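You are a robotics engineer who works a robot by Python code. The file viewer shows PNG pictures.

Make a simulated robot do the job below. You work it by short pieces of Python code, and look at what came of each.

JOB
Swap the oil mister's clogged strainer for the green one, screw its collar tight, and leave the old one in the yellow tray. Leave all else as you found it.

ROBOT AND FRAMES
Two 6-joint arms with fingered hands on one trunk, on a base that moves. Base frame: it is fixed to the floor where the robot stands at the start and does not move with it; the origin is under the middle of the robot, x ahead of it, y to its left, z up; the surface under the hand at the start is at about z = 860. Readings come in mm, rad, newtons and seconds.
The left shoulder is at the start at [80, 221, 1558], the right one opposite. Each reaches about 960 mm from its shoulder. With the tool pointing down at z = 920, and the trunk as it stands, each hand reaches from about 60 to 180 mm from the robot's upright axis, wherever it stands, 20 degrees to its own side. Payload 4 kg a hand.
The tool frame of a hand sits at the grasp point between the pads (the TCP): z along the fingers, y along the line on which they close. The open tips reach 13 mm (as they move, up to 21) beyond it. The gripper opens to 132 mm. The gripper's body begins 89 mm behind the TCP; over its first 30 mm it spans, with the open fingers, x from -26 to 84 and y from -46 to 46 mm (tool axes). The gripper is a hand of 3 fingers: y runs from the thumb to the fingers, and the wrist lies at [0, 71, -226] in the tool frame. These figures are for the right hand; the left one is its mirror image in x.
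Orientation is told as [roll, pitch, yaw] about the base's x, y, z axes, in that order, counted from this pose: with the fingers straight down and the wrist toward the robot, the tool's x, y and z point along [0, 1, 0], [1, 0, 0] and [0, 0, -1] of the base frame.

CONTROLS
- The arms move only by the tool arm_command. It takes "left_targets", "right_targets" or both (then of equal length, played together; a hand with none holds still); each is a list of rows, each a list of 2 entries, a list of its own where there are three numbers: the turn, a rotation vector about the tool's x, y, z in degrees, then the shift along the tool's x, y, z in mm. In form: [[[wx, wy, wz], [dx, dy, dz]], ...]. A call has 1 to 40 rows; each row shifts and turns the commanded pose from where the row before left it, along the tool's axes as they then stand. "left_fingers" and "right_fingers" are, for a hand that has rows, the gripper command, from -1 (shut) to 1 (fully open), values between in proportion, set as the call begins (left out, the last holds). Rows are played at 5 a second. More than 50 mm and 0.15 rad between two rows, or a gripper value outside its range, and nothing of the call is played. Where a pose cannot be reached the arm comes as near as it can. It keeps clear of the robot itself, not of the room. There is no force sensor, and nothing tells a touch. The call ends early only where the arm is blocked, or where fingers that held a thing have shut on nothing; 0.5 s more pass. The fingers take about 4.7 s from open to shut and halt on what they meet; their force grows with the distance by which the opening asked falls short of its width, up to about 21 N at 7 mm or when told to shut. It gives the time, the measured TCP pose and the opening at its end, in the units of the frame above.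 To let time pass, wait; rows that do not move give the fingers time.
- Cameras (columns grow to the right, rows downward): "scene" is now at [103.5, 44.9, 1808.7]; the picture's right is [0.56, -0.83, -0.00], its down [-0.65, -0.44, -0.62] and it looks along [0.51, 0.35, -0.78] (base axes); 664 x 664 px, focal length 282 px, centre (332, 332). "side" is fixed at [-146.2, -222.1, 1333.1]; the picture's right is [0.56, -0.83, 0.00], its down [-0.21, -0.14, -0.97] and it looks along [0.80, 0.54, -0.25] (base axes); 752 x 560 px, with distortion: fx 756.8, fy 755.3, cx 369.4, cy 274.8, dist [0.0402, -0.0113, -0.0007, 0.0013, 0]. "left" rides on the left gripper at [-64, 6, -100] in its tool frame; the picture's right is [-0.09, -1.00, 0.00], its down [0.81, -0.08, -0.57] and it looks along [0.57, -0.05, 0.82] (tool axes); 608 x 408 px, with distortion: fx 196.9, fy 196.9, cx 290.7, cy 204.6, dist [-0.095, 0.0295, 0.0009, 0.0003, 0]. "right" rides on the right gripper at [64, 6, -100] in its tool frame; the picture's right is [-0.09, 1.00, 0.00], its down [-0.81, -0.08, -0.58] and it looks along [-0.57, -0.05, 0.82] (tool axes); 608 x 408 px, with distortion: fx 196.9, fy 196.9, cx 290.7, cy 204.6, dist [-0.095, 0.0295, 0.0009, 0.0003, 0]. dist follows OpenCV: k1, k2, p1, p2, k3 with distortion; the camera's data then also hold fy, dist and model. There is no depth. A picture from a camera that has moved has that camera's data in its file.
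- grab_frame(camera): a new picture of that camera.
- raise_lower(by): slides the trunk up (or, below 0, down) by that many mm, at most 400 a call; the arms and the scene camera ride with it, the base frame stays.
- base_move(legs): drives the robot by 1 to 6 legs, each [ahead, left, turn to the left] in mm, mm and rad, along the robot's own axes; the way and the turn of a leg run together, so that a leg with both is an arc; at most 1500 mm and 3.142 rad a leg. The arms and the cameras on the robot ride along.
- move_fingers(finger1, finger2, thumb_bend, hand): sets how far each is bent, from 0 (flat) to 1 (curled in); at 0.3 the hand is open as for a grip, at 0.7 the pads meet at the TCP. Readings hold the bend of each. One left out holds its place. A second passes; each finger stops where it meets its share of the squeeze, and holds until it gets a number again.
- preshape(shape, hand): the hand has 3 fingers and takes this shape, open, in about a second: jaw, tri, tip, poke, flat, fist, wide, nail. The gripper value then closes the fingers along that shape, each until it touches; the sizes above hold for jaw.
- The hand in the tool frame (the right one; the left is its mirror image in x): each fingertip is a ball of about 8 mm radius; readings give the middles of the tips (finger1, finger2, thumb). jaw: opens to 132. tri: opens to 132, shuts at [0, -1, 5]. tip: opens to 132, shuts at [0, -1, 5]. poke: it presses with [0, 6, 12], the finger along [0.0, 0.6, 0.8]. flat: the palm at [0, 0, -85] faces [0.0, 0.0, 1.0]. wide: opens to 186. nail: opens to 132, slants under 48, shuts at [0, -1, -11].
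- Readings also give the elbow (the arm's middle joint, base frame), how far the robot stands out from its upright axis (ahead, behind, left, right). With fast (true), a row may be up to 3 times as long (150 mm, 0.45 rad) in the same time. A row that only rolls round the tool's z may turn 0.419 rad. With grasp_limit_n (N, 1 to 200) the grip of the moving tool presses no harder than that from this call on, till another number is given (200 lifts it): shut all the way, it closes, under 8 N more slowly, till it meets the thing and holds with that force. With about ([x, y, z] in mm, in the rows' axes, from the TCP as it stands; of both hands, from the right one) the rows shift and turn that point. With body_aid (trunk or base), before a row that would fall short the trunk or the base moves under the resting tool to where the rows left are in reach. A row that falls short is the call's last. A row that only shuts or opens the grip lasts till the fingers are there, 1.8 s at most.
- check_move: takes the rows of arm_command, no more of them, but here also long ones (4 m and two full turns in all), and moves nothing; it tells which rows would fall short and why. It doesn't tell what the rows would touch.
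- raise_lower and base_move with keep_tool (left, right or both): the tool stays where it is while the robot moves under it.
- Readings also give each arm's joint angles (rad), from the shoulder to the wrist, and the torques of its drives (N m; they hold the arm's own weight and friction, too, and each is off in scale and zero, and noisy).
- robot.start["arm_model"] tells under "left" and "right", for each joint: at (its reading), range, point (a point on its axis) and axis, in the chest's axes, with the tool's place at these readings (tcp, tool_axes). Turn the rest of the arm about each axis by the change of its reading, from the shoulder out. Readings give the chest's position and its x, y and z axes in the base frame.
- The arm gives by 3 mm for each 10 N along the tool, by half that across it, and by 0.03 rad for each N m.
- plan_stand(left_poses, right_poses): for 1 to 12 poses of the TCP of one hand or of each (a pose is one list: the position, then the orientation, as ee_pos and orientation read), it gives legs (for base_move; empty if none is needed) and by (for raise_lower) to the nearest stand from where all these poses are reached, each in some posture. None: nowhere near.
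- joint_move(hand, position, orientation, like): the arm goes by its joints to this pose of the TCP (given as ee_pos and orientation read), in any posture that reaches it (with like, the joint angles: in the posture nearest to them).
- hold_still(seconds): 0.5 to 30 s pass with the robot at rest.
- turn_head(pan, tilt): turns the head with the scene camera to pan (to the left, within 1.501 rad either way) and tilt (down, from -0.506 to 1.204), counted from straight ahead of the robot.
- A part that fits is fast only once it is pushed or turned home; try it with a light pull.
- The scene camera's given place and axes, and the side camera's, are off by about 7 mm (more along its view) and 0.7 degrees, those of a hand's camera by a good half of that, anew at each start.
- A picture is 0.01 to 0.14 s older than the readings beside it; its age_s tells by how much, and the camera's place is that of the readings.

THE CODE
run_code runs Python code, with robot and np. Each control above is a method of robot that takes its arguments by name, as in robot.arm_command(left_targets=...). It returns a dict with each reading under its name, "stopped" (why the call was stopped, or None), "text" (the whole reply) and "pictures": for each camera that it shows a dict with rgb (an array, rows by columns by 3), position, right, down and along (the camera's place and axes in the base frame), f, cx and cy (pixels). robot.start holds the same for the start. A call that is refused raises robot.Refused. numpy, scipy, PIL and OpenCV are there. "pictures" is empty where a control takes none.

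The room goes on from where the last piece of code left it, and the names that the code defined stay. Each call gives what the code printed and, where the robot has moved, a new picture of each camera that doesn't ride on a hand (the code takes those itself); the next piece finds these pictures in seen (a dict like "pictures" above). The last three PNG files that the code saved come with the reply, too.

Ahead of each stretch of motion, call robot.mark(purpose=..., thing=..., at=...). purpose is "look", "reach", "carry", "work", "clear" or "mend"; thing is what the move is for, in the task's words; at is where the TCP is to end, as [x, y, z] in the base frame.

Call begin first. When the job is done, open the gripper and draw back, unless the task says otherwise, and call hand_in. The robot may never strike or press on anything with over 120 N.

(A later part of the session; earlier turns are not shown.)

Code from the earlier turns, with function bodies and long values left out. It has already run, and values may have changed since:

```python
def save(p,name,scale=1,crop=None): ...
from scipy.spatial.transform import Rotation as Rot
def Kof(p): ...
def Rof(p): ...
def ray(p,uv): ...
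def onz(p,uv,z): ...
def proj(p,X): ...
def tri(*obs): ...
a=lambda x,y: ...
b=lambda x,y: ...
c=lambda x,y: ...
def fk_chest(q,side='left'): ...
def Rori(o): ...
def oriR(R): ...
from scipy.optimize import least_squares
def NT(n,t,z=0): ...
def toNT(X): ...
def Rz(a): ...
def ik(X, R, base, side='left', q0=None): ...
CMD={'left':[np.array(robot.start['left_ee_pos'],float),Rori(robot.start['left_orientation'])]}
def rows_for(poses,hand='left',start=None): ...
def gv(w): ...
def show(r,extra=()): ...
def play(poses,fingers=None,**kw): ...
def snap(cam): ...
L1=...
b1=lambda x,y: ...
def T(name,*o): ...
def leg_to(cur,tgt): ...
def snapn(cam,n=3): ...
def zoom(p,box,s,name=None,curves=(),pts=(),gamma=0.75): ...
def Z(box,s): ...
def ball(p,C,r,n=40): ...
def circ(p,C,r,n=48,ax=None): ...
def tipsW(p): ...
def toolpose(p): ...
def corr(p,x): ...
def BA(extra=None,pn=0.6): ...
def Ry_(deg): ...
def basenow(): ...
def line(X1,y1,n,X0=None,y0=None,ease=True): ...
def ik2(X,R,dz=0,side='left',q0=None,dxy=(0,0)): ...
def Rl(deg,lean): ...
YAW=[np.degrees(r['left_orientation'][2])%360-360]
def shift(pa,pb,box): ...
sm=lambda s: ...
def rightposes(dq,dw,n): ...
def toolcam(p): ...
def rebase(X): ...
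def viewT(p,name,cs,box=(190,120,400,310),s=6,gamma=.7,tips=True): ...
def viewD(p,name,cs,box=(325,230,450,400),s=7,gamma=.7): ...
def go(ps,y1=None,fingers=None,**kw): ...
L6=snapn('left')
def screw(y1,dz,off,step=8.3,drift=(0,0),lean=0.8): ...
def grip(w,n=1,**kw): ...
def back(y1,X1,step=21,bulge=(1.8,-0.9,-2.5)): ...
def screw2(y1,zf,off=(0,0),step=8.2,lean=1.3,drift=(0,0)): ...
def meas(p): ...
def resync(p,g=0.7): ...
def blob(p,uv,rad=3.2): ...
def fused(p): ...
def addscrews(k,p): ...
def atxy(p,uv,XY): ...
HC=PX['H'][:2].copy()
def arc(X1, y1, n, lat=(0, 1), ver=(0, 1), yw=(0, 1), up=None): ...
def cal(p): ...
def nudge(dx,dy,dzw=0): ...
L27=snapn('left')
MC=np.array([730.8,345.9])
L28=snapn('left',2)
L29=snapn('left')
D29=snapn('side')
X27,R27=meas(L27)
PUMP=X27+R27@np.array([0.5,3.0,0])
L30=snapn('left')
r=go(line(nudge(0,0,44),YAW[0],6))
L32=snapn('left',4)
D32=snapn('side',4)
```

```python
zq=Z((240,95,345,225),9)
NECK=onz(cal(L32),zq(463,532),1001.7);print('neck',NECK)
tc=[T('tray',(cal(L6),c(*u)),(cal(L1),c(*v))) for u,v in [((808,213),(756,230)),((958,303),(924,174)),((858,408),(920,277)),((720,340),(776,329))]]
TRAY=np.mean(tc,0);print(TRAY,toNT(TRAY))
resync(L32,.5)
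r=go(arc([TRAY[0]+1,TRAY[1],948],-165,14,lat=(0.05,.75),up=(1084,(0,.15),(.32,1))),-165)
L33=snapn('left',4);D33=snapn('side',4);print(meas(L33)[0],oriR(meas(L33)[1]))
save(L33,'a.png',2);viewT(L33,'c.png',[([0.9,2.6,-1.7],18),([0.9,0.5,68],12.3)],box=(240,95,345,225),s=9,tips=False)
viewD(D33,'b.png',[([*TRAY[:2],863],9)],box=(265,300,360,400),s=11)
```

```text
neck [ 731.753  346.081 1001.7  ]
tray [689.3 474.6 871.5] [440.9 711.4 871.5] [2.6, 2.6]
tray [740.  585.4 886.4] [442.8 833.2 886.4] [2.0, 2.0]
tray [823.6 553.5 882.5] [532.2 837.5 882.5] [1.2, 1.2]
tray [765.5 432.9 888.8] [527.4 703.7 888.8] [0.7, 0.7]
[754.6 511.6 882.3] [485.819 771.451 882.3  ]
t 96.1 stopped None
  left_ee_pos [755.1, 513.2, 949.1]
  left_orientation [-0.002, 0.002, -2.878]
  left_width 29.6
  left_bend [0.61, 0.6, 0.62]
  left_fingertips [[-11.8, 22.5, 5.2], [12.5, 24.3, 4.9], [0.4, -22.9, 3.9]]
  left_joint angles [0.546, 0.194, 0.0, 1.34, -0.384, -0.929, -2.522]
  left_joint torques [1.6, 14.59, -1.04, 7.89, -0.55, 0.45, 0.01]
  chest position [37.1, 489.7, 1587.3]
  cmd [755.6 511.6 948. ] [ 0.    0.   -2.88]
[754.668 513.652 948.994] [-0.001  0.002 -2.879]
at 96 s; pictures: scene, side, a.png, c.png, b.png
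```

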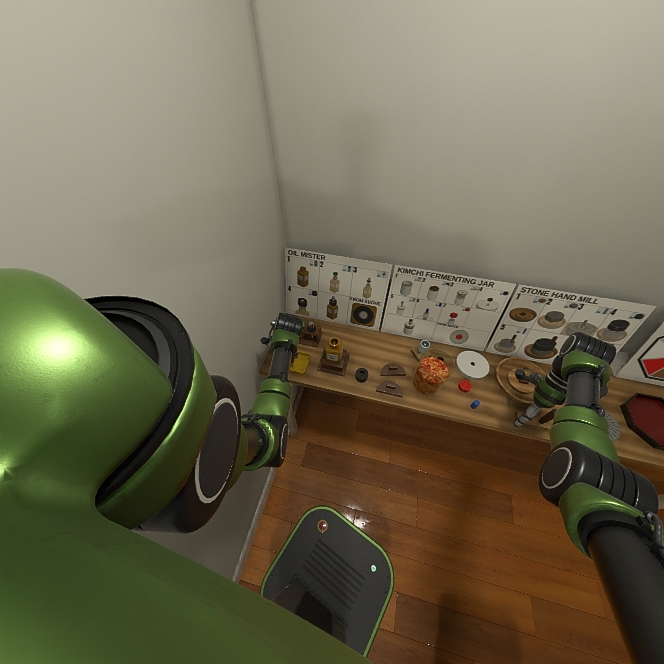

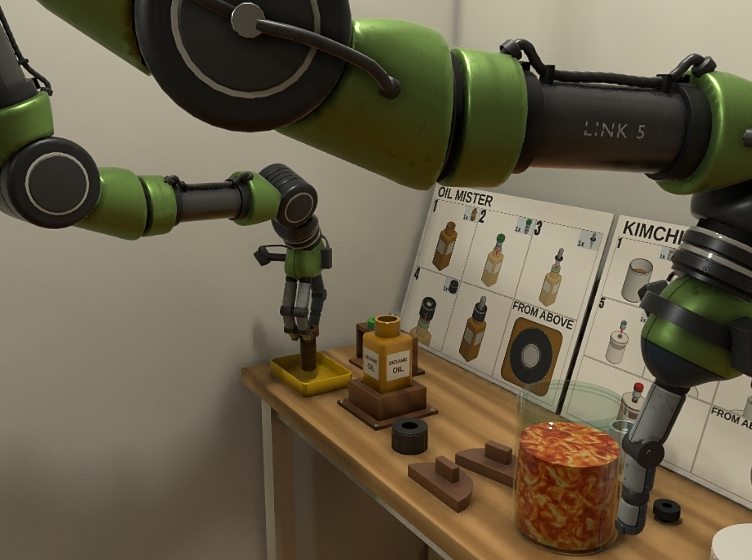

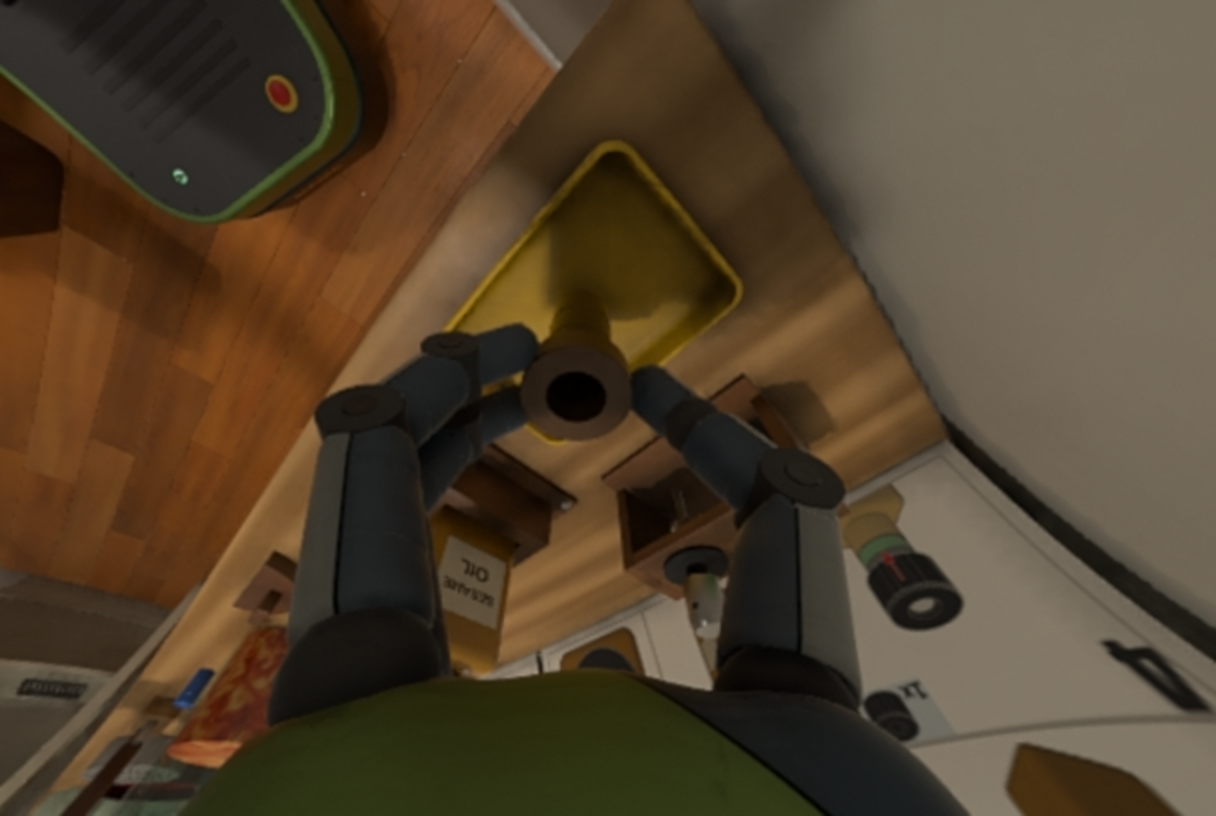

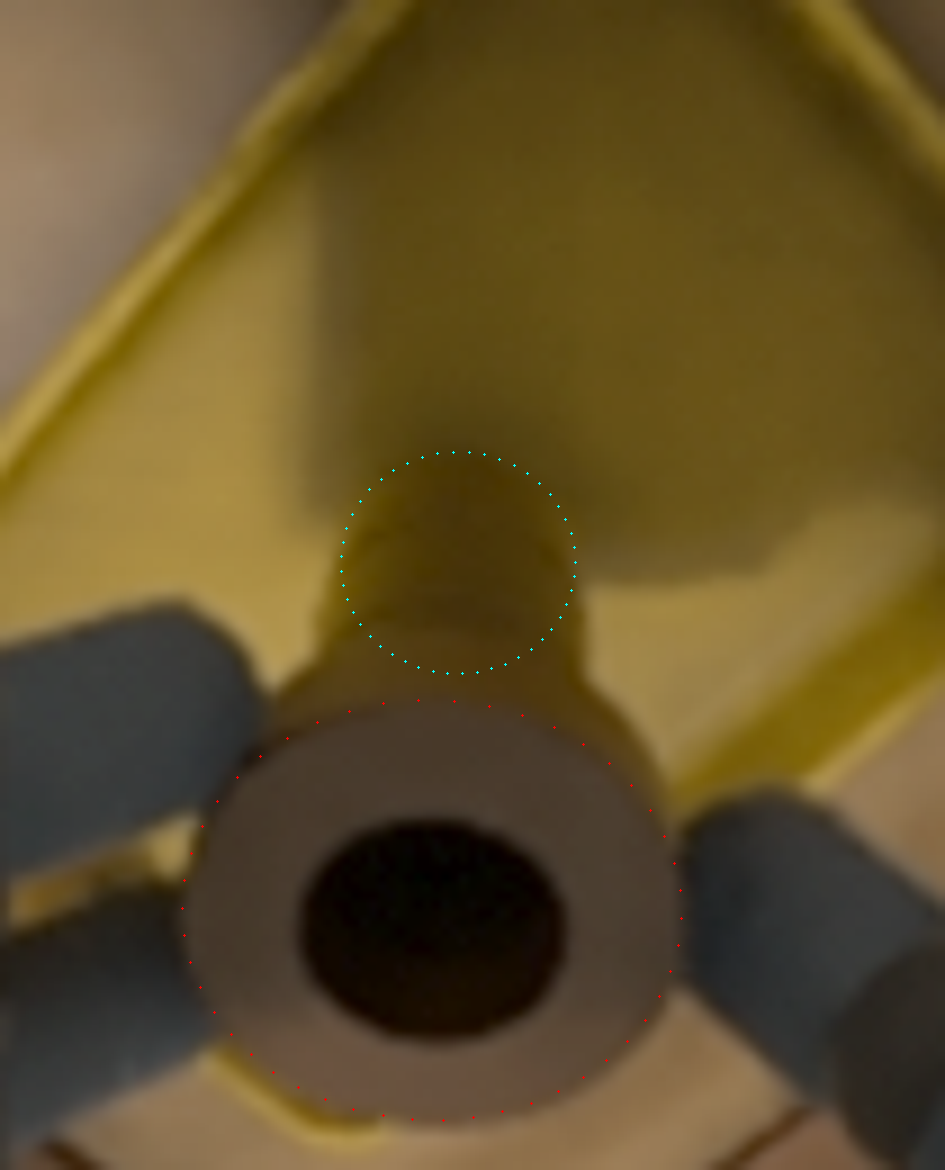

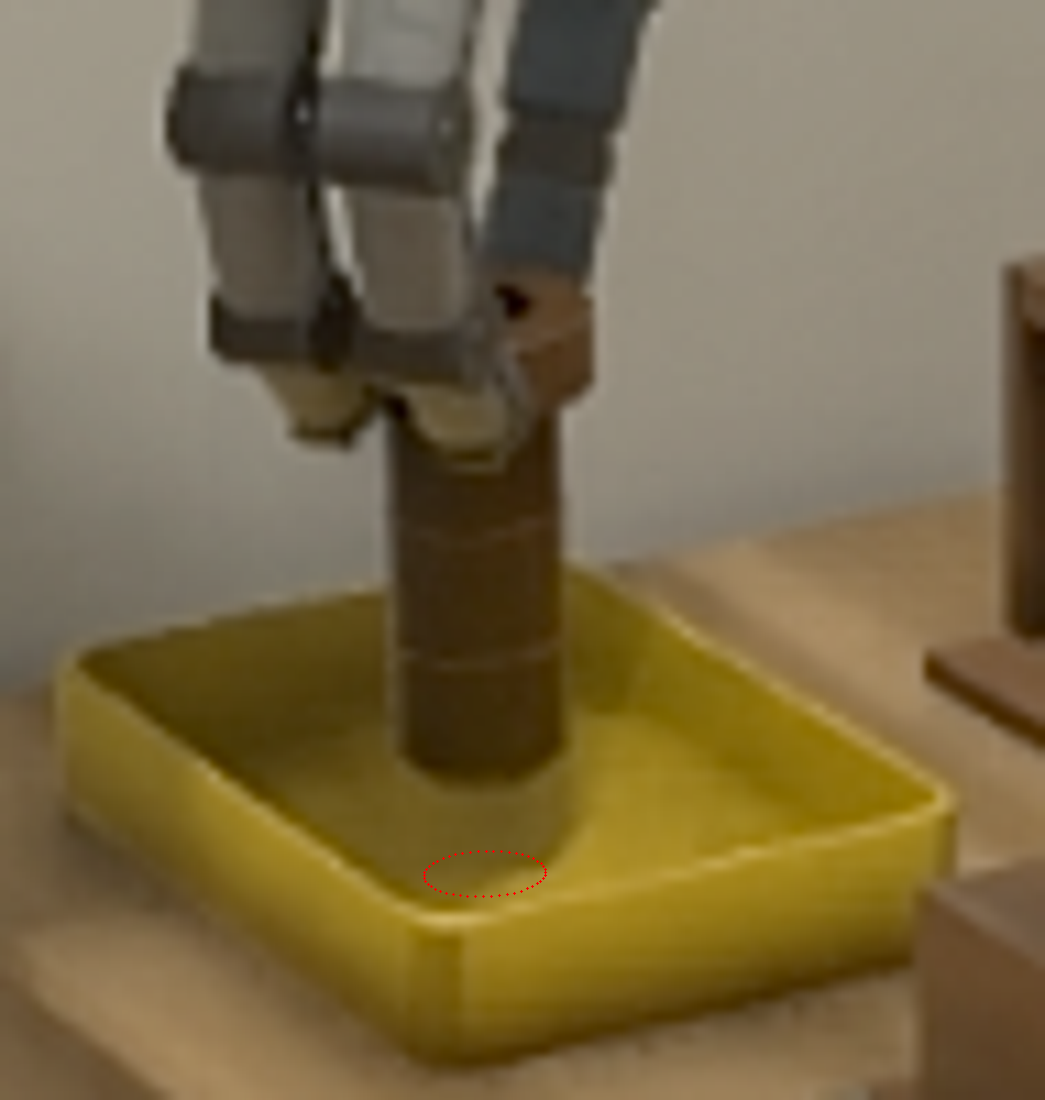

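```python
resync(L33,.5);X0=CMD['left'][0];n=6
ps=[(X0+[0,0,-16.3*np.sin(k/n*np.pi/2)],Rl(YAW[0],-1.5*min(1,k/3))) for k in range(1,n+1)]
r=go(ps)
L34=snapn('left',4);D34=snapn('side',4);print(meas(L34)[0],oriR(meas(L34)[1]),shift(L33,L34,(268,180,308,215)),shift(D33,D34,(302,345,316,362)))
viewT(L34,'c.png',[([0.9,2.6,-1.7],18),([0.9,0.5,68],12.3)],box=(240,95,345,225),s=9,tips=False)
viewD(D34,'b.png',[([*TRAY[:2],863],9)],box=(265,300,360,400),s=11)
```

```text
t 97.8 stopped None
  left_ee_pos [755.7, 512.0, 932.9]
  left_orientation [-0.002, -0.02, -2.879]
  left_width 30.4
  left_bend [0.61, 0.61, 0.61]
  left_fingertips [[-11.6, 22.8, 5.1], [12.5, 24.3, 4.9], [0.4, -22.9, 3.9]]
  left_joint angles [0.552, 0.218, 0.0, 1.267, -0.379, -0.901, -2.513]
  left_joint torques [1.52, 13.28, -1.36, 8.16, -0.3, 0.08, -0.05]
  chest position [36.9, 489.6, 1587.3]
  cmd [754.7 513.7 932.7] [-0.    -0.026 -2.879]
Traceback (most recent call last):
  File "code44", line 5, in <module>
    L34=snapn('left',4);D34=snapn('side',4);print(meas(L34)[0],oriR(meas(L34)[1]),shift(L33,L34,(268,180,308,215)),shift(D33,D34,(302,345,316,362)))
                                                                                                                   ~~~~~^^^^^^^^^^^^^^^^^^^^^^^^^^^
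  File "code16", line 5, in shift
    cc,W=cv2.findTransformECC(g(pa)[box[1]:box[3],box[0]:box[2]],g(pb),W,cv2.MOTION_TRANSLATION,(3,200,1e-6),None,1)
         ~~~~~~~~~~~~~~~~~~~~^^^^^^^^^^^^^^^^^^^^^^^^^^^^^^^^^^^^^^^^^^^^^^^^^^^^^^^^^^^^^^^^^^^^^^^^^^^^^^^^^^^^^^^
cv2.error: OpenCV(4.12.0) /io/opencv/modules/video/src/ecc.cpp:589: error: (-7:Iterations do not converge) The algorithm stopped before its convergence. The correlation is going to be minimized. Images may be uncorrelated or non-overlapped in function 'findTransformECC'
at 98 s; pictures: scene, side
```

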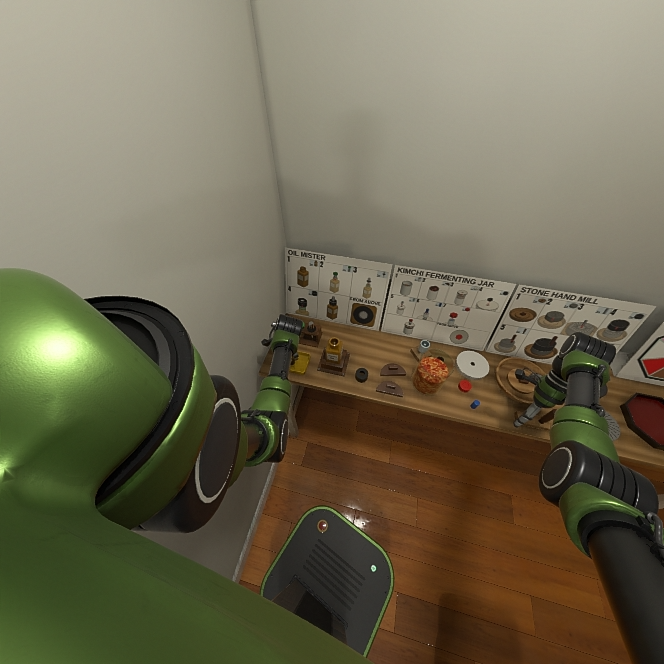

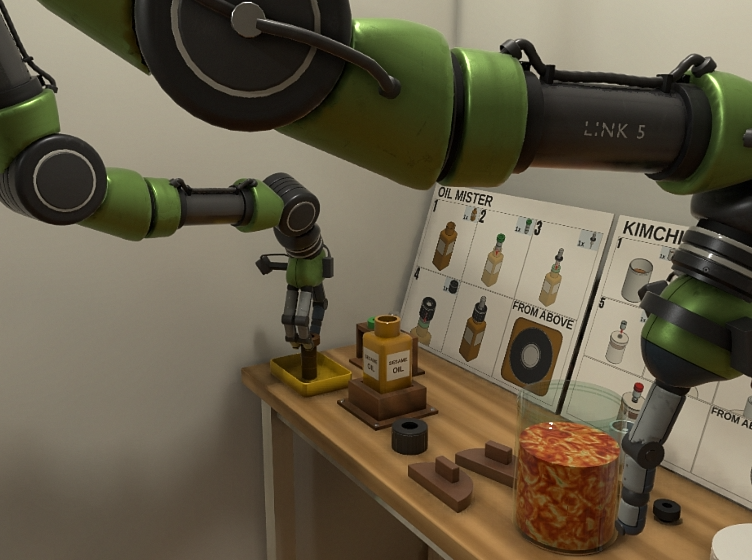

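```python
print(meas(L34)[0],oriR(meas(L34)[1]),shift(L33,L34,(268,180,308,215)))
viewT(L34,'c.png',[([0.9,2.6,-1.7],18),([0.9,0.5,68],12.3)],box=(240,95,345,225),s=9,tips=False)
viewD(D34,'b.png',[([*TRAY[:2],863],9)],box=(265,300,360,400),s=11)
```

```text
[755.029 512.049 933.204] [-0.001 -0.021 -2.879] (array([0.701, 0.659]), 0.9977979418287144)
at 98 s; pictures: c.png, b.png
```

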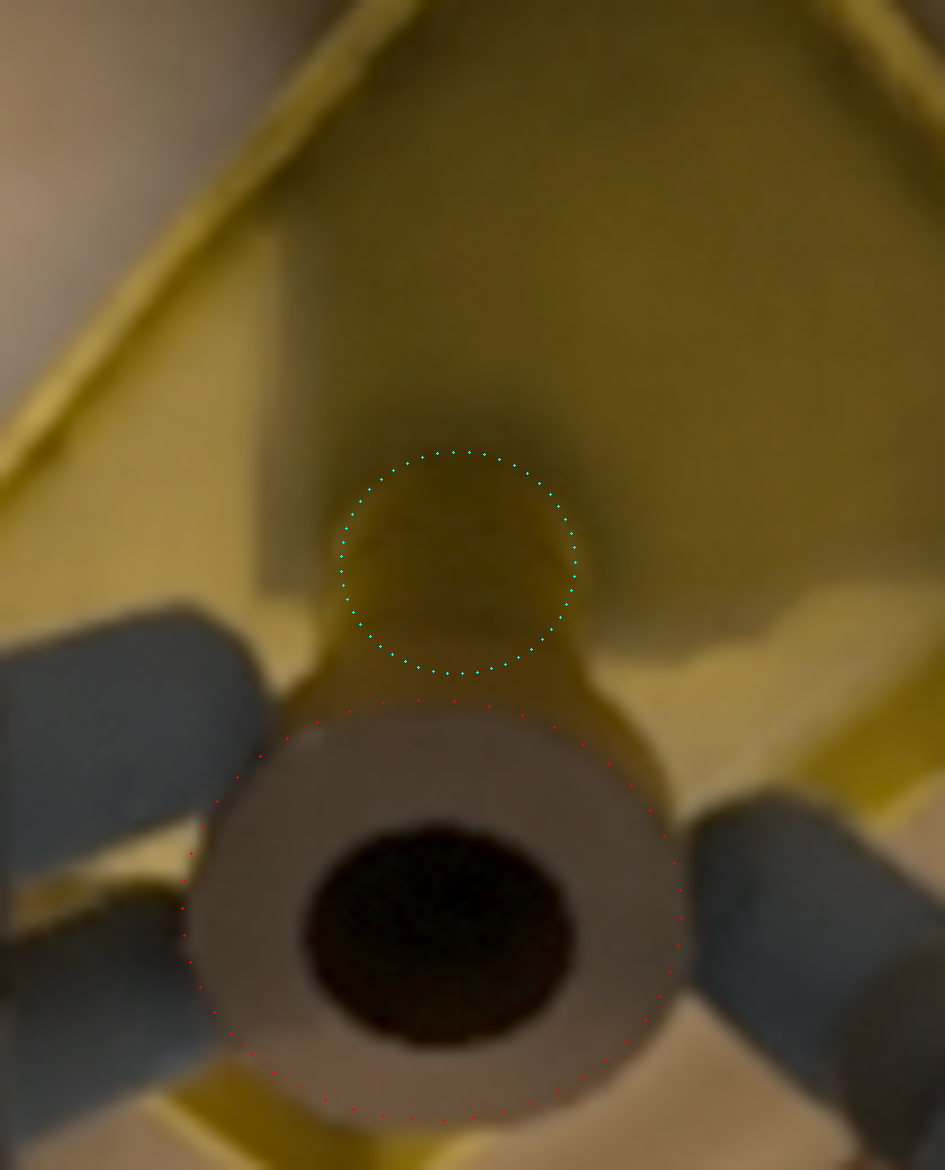

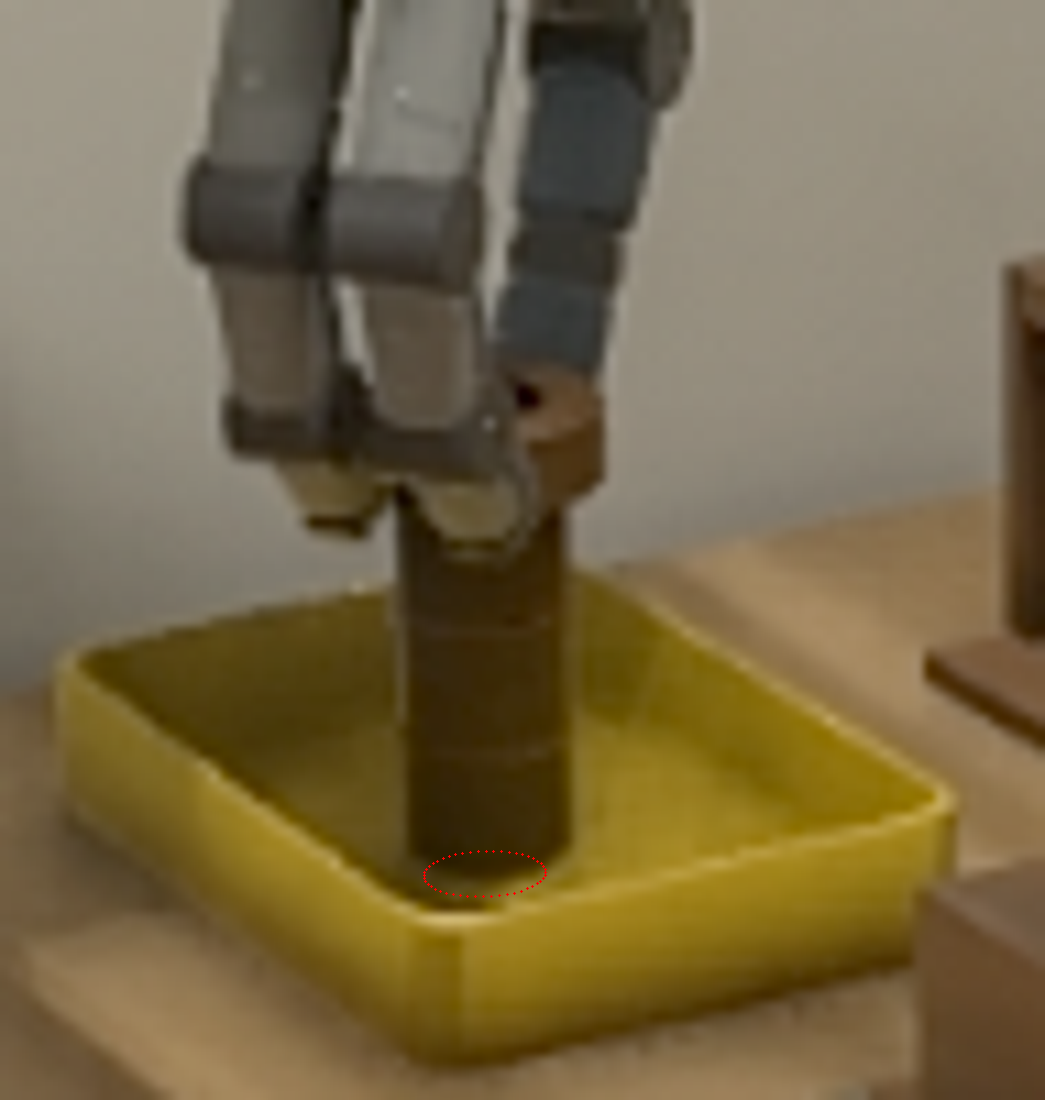

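```python
robot.mark(purpose='clear',thing="clogged strainer",at=[755,512,965])
grip(52)
L35=snapn('left',3);D35=snapn('side',3);print(meas(L35)[0],oriR(meas(L35)[1]))
viewT(L35,'c.png',[([0.9,2.6,-1.7],18),([0.9,0.5,68],12.3)],box=(230,95,355,225),s=8,tips=False)
viewD(D35,'b.png',[([*TRAY[:2],863],9)],box=(265,300,360,400),s=10)
resync(L35,1)
GC=np.array([881.0,460.1])
for y in [-176,-180,-184]:
    ps=arc([*GC,975],y,12,lat=(.28,1),ver=(0,.4),yw=(.3,1))+line([*GC,939],y,4,[*GC,975],y)
    print(y,robot.check_move(left_targets=rows_for(ps))['text'][:120],ik2(*ps[-1])[0])
print('wall',toNT(onz(cal(L33),c(800,172),861)),toNT(onz(cal(L33),c(930,400),861)))
```

```text
t 99.1 stopped None
  left_ee_pos [756.1, 513.3, 932.7]
  left_orientation [0.0, -0.024, -2.878]
  left_width 51.5
  left_bend [0.55, 0.55, 0.54]
  left_fingertips [[-11.8, 33.0, 5.6], [12.2, 33.0, 4.4], [0.2, -36.1, 3.5]]
  left_joint angles [0.552, 0.218, 0.0, 1.264, -0.379, -0.899, -2.512]
  left_joint torques [1.63, 15.32, -1.0, 8.13, -0.45, 0.39, -0.05]
  chest position [37.0, 489.6, 1587.3]
[755.455 513.051 932.278] [ 0.    -0.023 -2.879]
-176 every row is in reach
left fingertips at the last pose, as now bent (base frame): [[847.0, 469.0, 933.0], [849.0, 445.0, [ 0.525  0.83   0.     0.239 -0.485 -0.441 -2.454]
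-180 every row is in reach
left fingertips at the last pose, as now bent (base frame): [[848.0, 471.0, 933.0], [848.0, 447.0, [ 0.533  0.788  0.     0.325 -0.352 -0.453 -2.641]
-184 every row is in reach
left fingertips at the last pose, as now bent (base frame): [[849.0, 474.0, 933.0], [847.0, 450.0, [ 0.541  0.771  0.     0.358 -0.236 -0.449 -2.807]
wall [513.006 884.75  861.   ] [688.953 883.766 861.   ]
at 99 s; pictures: scene, side, c.png, b.png
```

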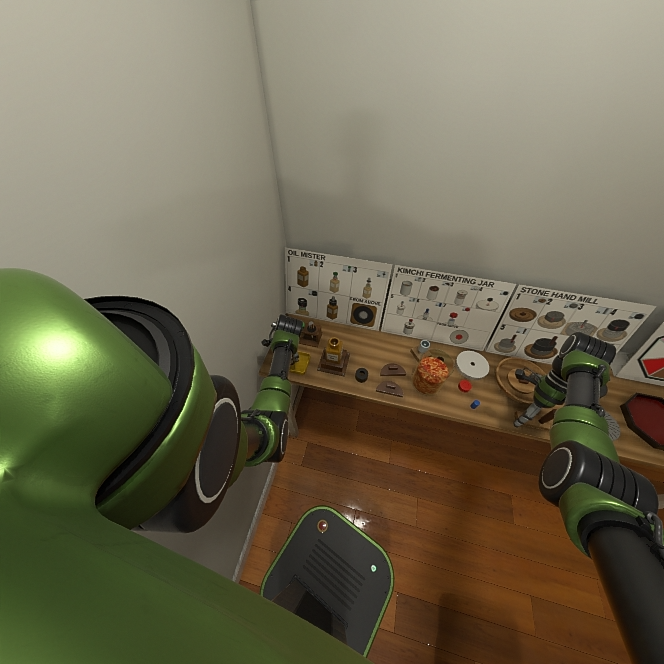

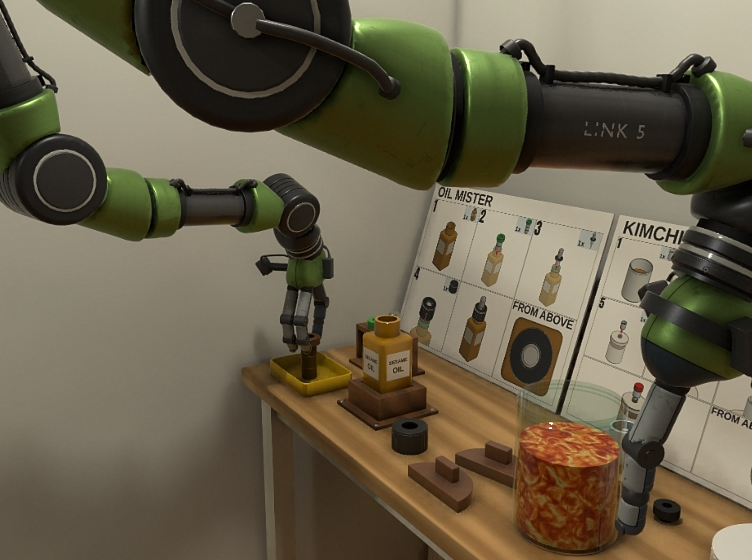

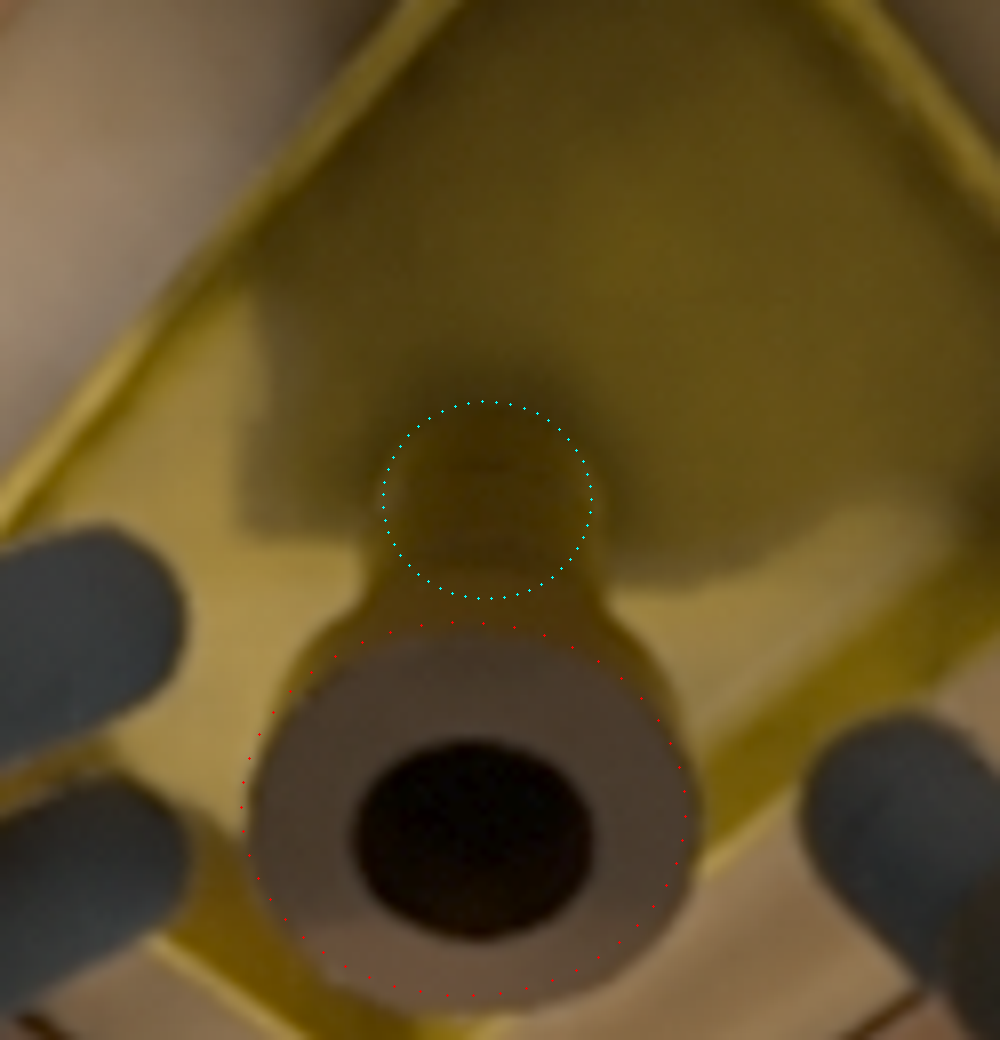

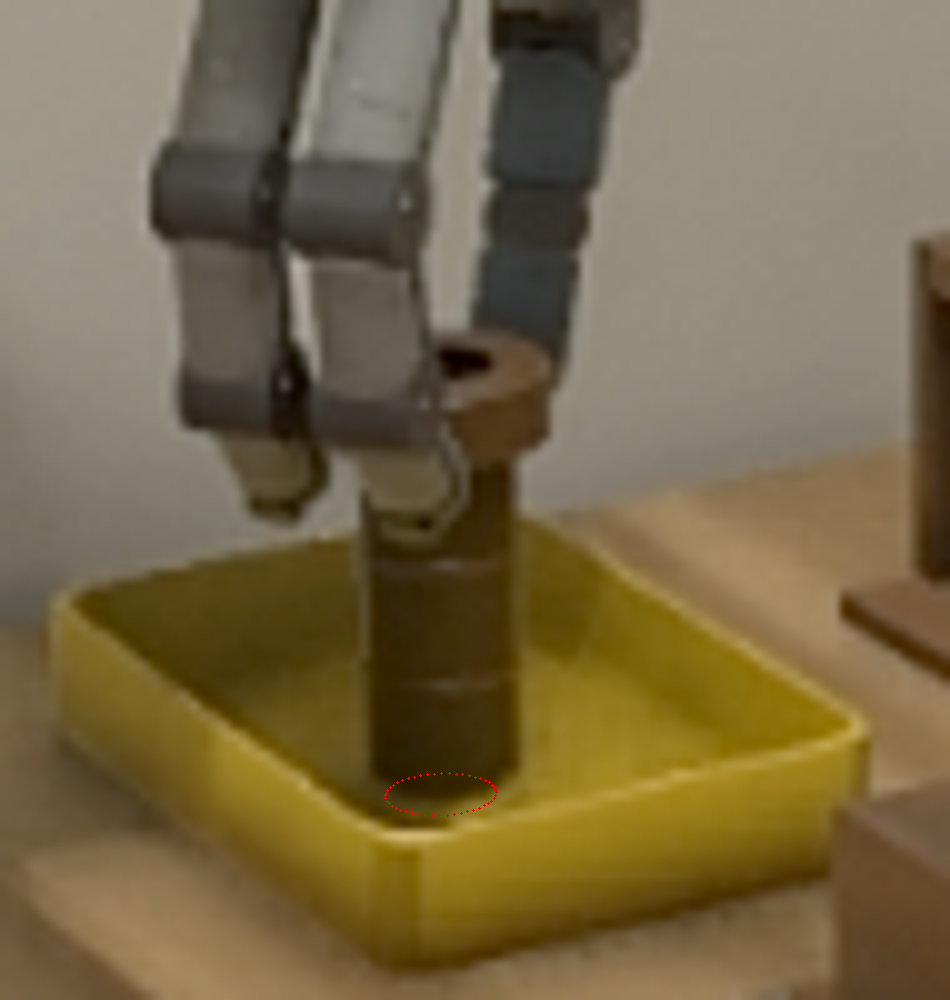

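```python
def leaned(ps,l1,l0=None):
    out=[]
    for i,(X,R) in enumerate(ps):
        l=l1 if l0 is None else l0+(l1-l0)*sm((i+1)/len(ps));out.append((X,R@Rot.from_euler('x',np.radians(l)).as_matrix()))
    return out
for y in [-181,-183]:
  for l in [0,-1,-1.5,-2.2]:
    G2=np.r_[GC,0]-Ry_(y)@np.array([0.5,2,0])
    ps=leaned(arc(G2+[0,0,975],y,12,lat=(.28,1),ver=(0,.4),yw=(.3,1))+line(G2+[0,0,940],y,4,G2+[0,0,975],y),l)
    print(y,l,robot.check_move(left_targets=rows_for(ps))['text'][:90].replace('\n',' '),ik2(*ps[-1]))
```

```text
-181 0 every row is in reach left fingertips at the last pose, as now bent (base frame): [[850.0, (array([ 0.536,  0.81 ,  0.   ,  0.284, -0.337, -0.429, -2.668]), np.float64(2.0364140415387705e-11), np.float64(0.24889641385816264))
-181 -1 every row is in reach left fingertips at the last pose, as now bent (base frame): [[850.0, (array([ 0.538,  0.848,  0.   ,  0.211, -0.344, -0.407, -2.658]), np.float64(1.581481766293525), np.float64(0.1764950606159586))
-181 -1.5 every row is in reach left fingertips at the last pose, as now bent (base frame): [[850.0, (array([ 0.539,  0.849,  0.   ,  0.211, -0.333, -0.413, -2.668]), np.float64(2.5740917929228573), np.float64(0.1764978074228972))
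-181 -2.2 left hand would fall short: row 16 (row 16: the arm is stretched; short by 4.0 mm and 0.0  (array([ 0.54 ,  0.851,  0.   ,  0.211, -0.319, -0.421, -2.682]), np.float64(3.9749035504884818), np.float64(0.17650029877254073))
-183 0 every row is in reach left fingertips at the last pose, as now bent (base frame): [[850.0, (array([ 0.54 ,  0.798,  0.   ,  0.308, -0.275, -0.43 , -2.756]), np.float64(5.158635641844357e-13), np.float64(0.24596708966324732))
-183 -1 every row is in reach left fingertips at the last pose, as now bent (base frame): [[850.0, (array([ 0.542,  0.848,  0.   ,  0.211, -0.288, -0.397, -2.74 ]), np.float64(1.3078448550181137), np.float64(0.1765022974917599))
-183 -1.5 every row is in reach left fingertips at the last pose, as now bent (base frame): [[850.0, (array([ 0.542,  0.849,  0.   ,  0.211, -0.278, -0.403, -2.748]), np.float64(2.31174247658057), np.float64(0.17650434977465154))
-183 -2.2 every row is in reach left fingertips at the last pose, as now bent (base frame): [[850.0, (array([ 0.543,  0.851,  0.   ,  0.211, -0.266, -0.412, -2.76 ]), np.float64(3.7280340960354605), np.float64(0.17650458402143776))
at 99 s; pictures: scene, side
```

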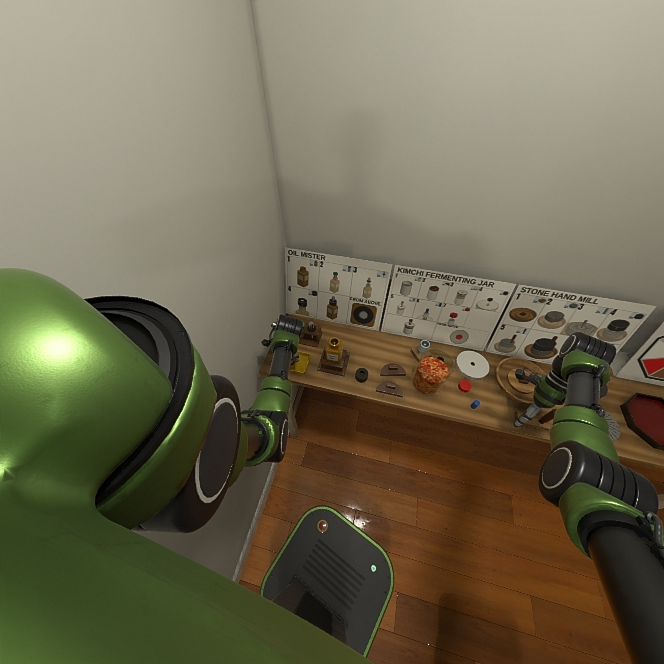

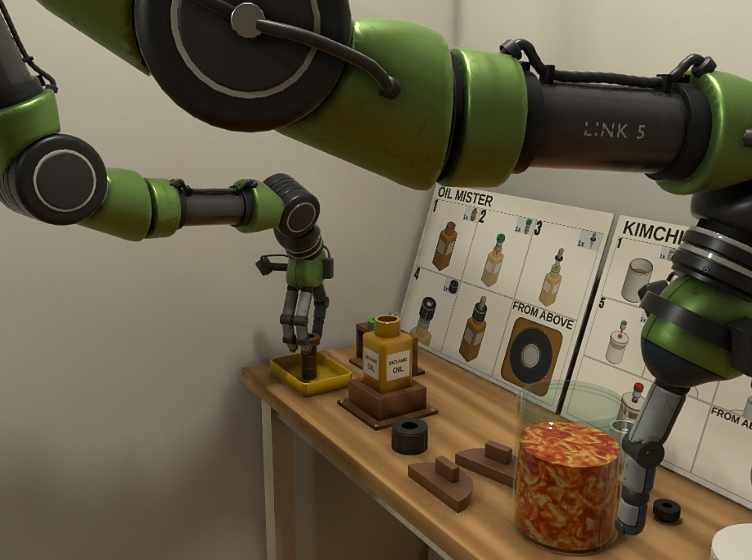

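```python
LEAN=-2.0;y=-182
G2=np.r_[GC,0]-Ry_(y)@np.array([0.5,1.5,0])
robot.mark(purpose='reach',thing="green strainer",at=[*GC,940.5])
r=go(leaned(arc(G2+[0,0,995],y,12,lat=(.26,1),ver=(0,.5),yw=(.3,1)),LEAN,-1.4),y)
r=robot.raise_lower(by=-30);show(r,['right_ee_pos','trunk travel left (down, up)'])
L36=snapn('left',4);D36=snapn('side',3);X,R=meas(L36);print(X,oriR(R))
viewT(L36,'a.png',[(R.T@(np.r_[GC,939.4]-X),18),(R.T@(np.r_[GC,939.4]-X),9.4),(R.T@(np.r_[PUMP[:2],964.8]-X),8)],box=(200,100,380,280),s=7)
save(L36,'c.png',2)
```

```text
t 102.2 stopped None
  left_ee_pos [883.1, 460.6, 994.1]
  left_orientation [0.002, -0.045, 3.11]
  left_width 51.6
  left_bend [0.54, 0.55, 0.54]
  left_fingertips [[-12.9, 34.1, 5.7], [12.2, 33.0, 4.4], [0.2, -36.1, 3.5]]
  left_joint angles [0.546, 0.642, 0.0, 0.791, -0.161, -0.791, -2.875]
  left_joint torques [1.47, 21.82, -1.09, 8.14, -0.3, 0.52, -0.07]
  chest position [37.7, 488.6, 1587.7]
  cmd [882.5 460.5 995. ] [ 0.    -0.035  3.107]
t 103.1 stopped None
  left_ee_pos [884.1, 460.4, 964.1]
  left_orientation [0.002, -0.042, 3.109]
  left_width 51.6
  left_bend [0.54, 0.55, 0.54]
  left_fingertips [[-12.9, 34.1, 5.7], [12.2, 33.0, 4.4], [0.2, -36.1, 3.5]]
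  left_joint angles [0.546, 0.641, 0.0, 0.799, -0.159, -0.794, -2.876]
  left_joint torques [1.91, 21.59, -0.98, 8.61, -0.25, 0.39, -0.08]
  chest position [39.2, 488.8, 1556.8]
  right_ee_pos [389.7, -159.4, 1031.3]
  trunk travel left (down, up) [-809.0, 31.0]
[883.77  460.546 964.183] [ 0.002 -0.042  3.109]
at 103 s; pictures: scene, side, a.png, c.png
```

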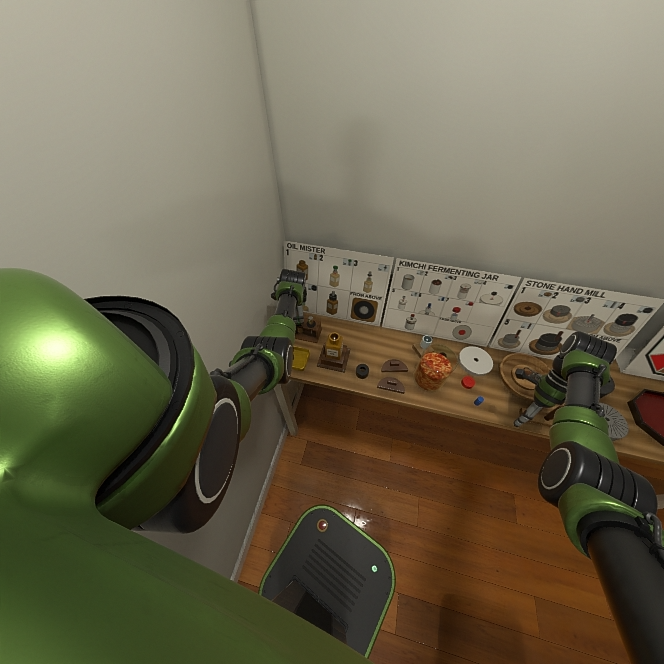

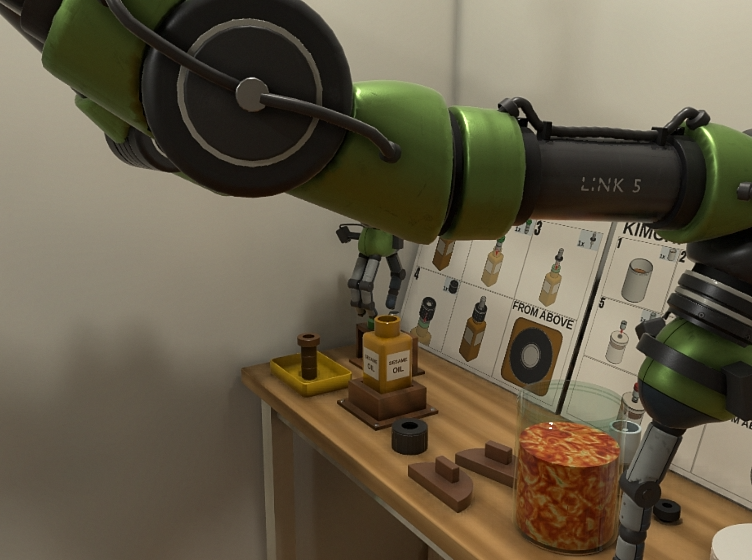

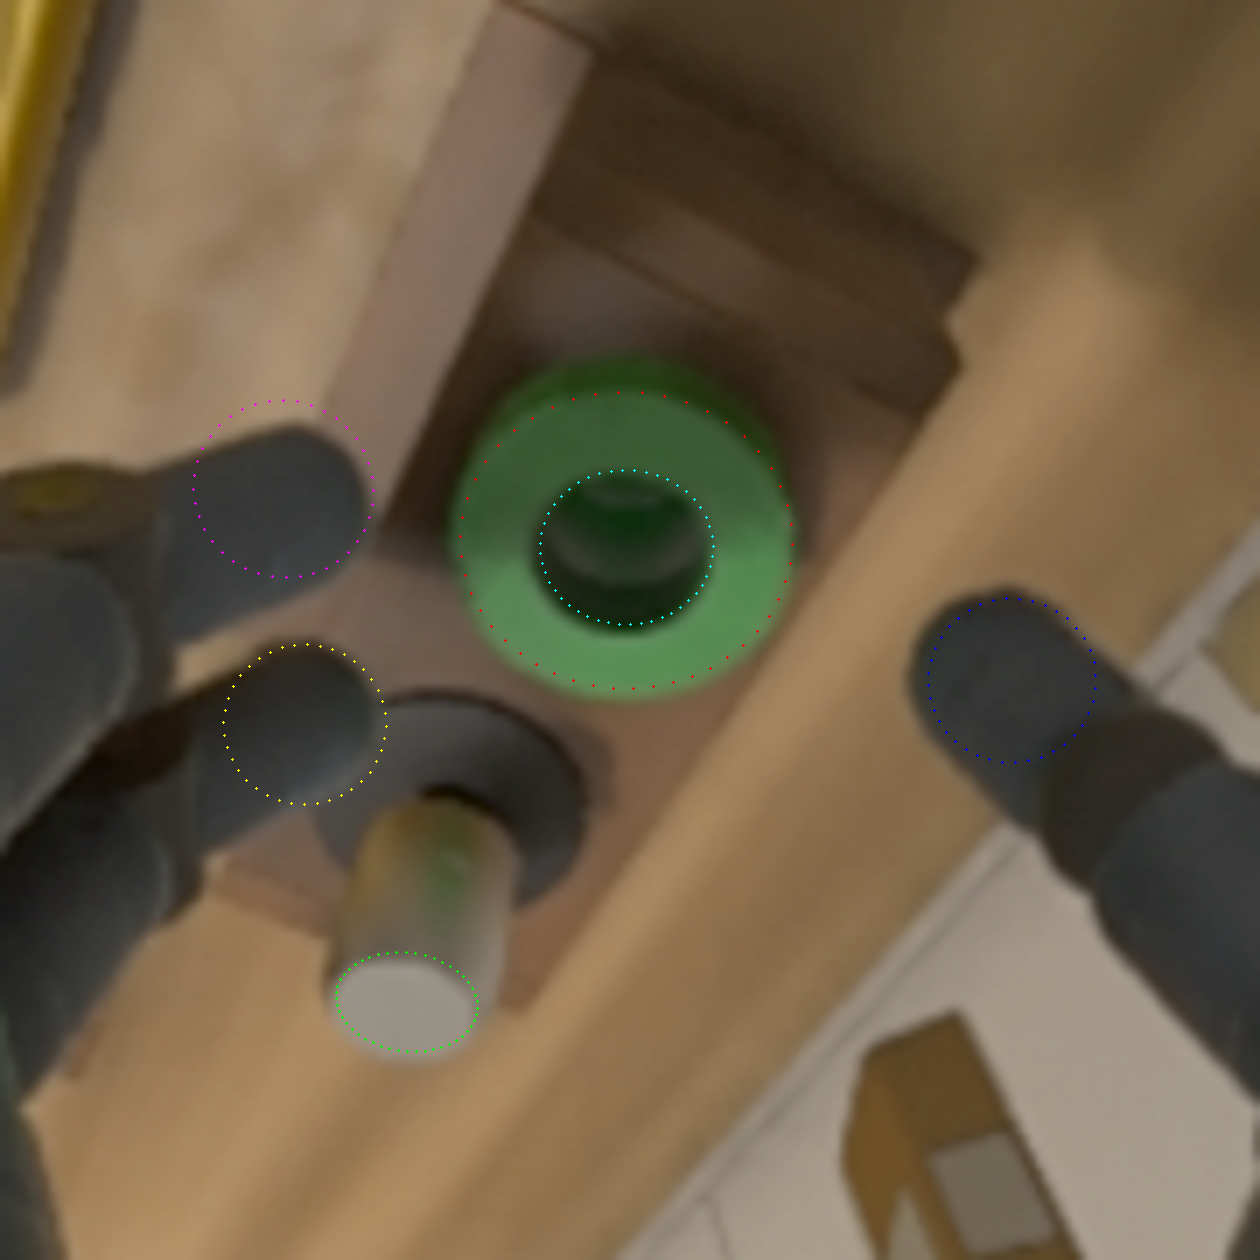

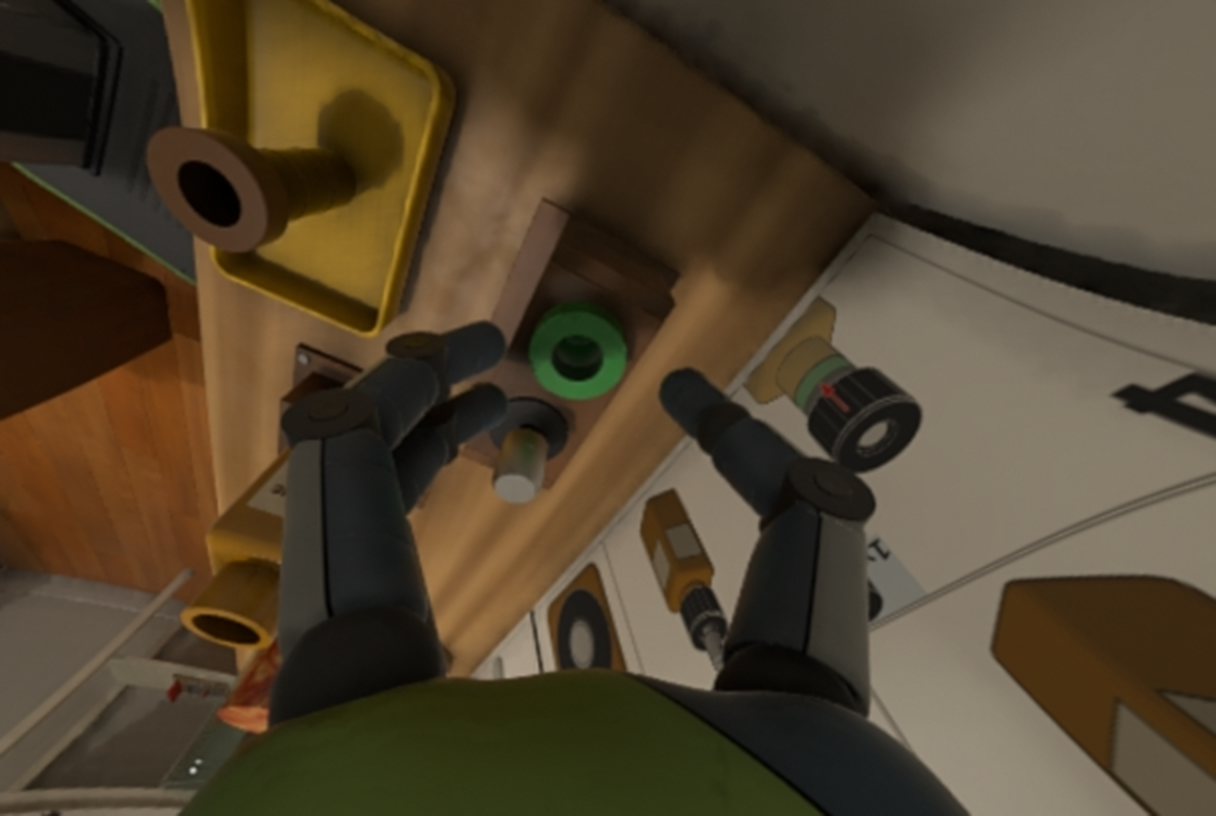

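```python
from scipy.ndimage import map_coordinates
def fitcirc(q,C,r,sign,chan=None,arcs=None,w=2.5,it=3):
    # edge fit of a level circle at height C[2]; sign=+1: brighter outside
    img=q['rgb'].astype(float);g=img@np.array([.3,.59,.11]) if chan is None else img@np.array(chan,float)
    C=np.array(C,float);th=np.radians(np.arange(0,360,6) if arcs is None else arcs)
    for _ in range(it):
        pts=[]
        for t in th:
            d=np.array([np.cos(t),np.sin(t),0]);rr=np.linspace(r-w,r+w,41);uv=proj(q,C+np.outer(rr,d))
            v=map_coordinates(g,[uv[:,1],uv[:,0]],order=1);gr=np.clip(sign*np.diff(v),0,None)**2
            if gr.sum()>0: pts.append(C[:2]+d[:2]*((rr[1:]+rr[:-1])/2@gr/gr.sum()))
        pts=np.array(pts);s=least_squares(lambda v:np.linalg.norm(pts-v[:2],axis=1)-v[2],[C[0],C[1],r],loss='soft_l1',f_scale=.2)
        C[:2]=s.x[:2];r=s.x[2]
    return C.round(2),round(float(r),2),round(float(np.std(s.fun)),2)
for nm in ['L3','L17','L25','L26','L36']:
    print(nm,fitcirc(cal(globals()[nm]),[*GC,939.4],9.6,+1))
for nm in ['L24','L28','L29']:
    print('old',nm,fitcirc(cal(globals()[nm]),[*MC,1013.5],9.6,+1))
viewD(D32,'a.png',[([*GC,939.4],18.3),([*GC,927.3],18.3)],box=(350,305,400,345),s=20)
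```

```text
L3 (array([881.85, 459.85, 939.4 ]), 9.77, 0.09)
L17 (array([882.16, 460.09, 939.4 ]), 9.6, 0.11)
L25 (array([881.14, 459.71, 939.4 ]), 9.82, 0.1)
L26 (array([880.86, 459.31, 939.4 ]), 9.91, 0.06)
L36 (array([880.41, 459.24, 939.4 ]), 9.84, 0.08)
old L24 (array([ 730.86,  345.59, 1013.5 ]), 9.76, 0.54)
old L28 (array([ 729.8 ,  345.26, 1013.5 ]), 9.67, 0.07)
old L29 (array([ 729.94,  346.35, 1013.5 ]), 9.76, 0.07)
at 103 s; pictures: a.png
```

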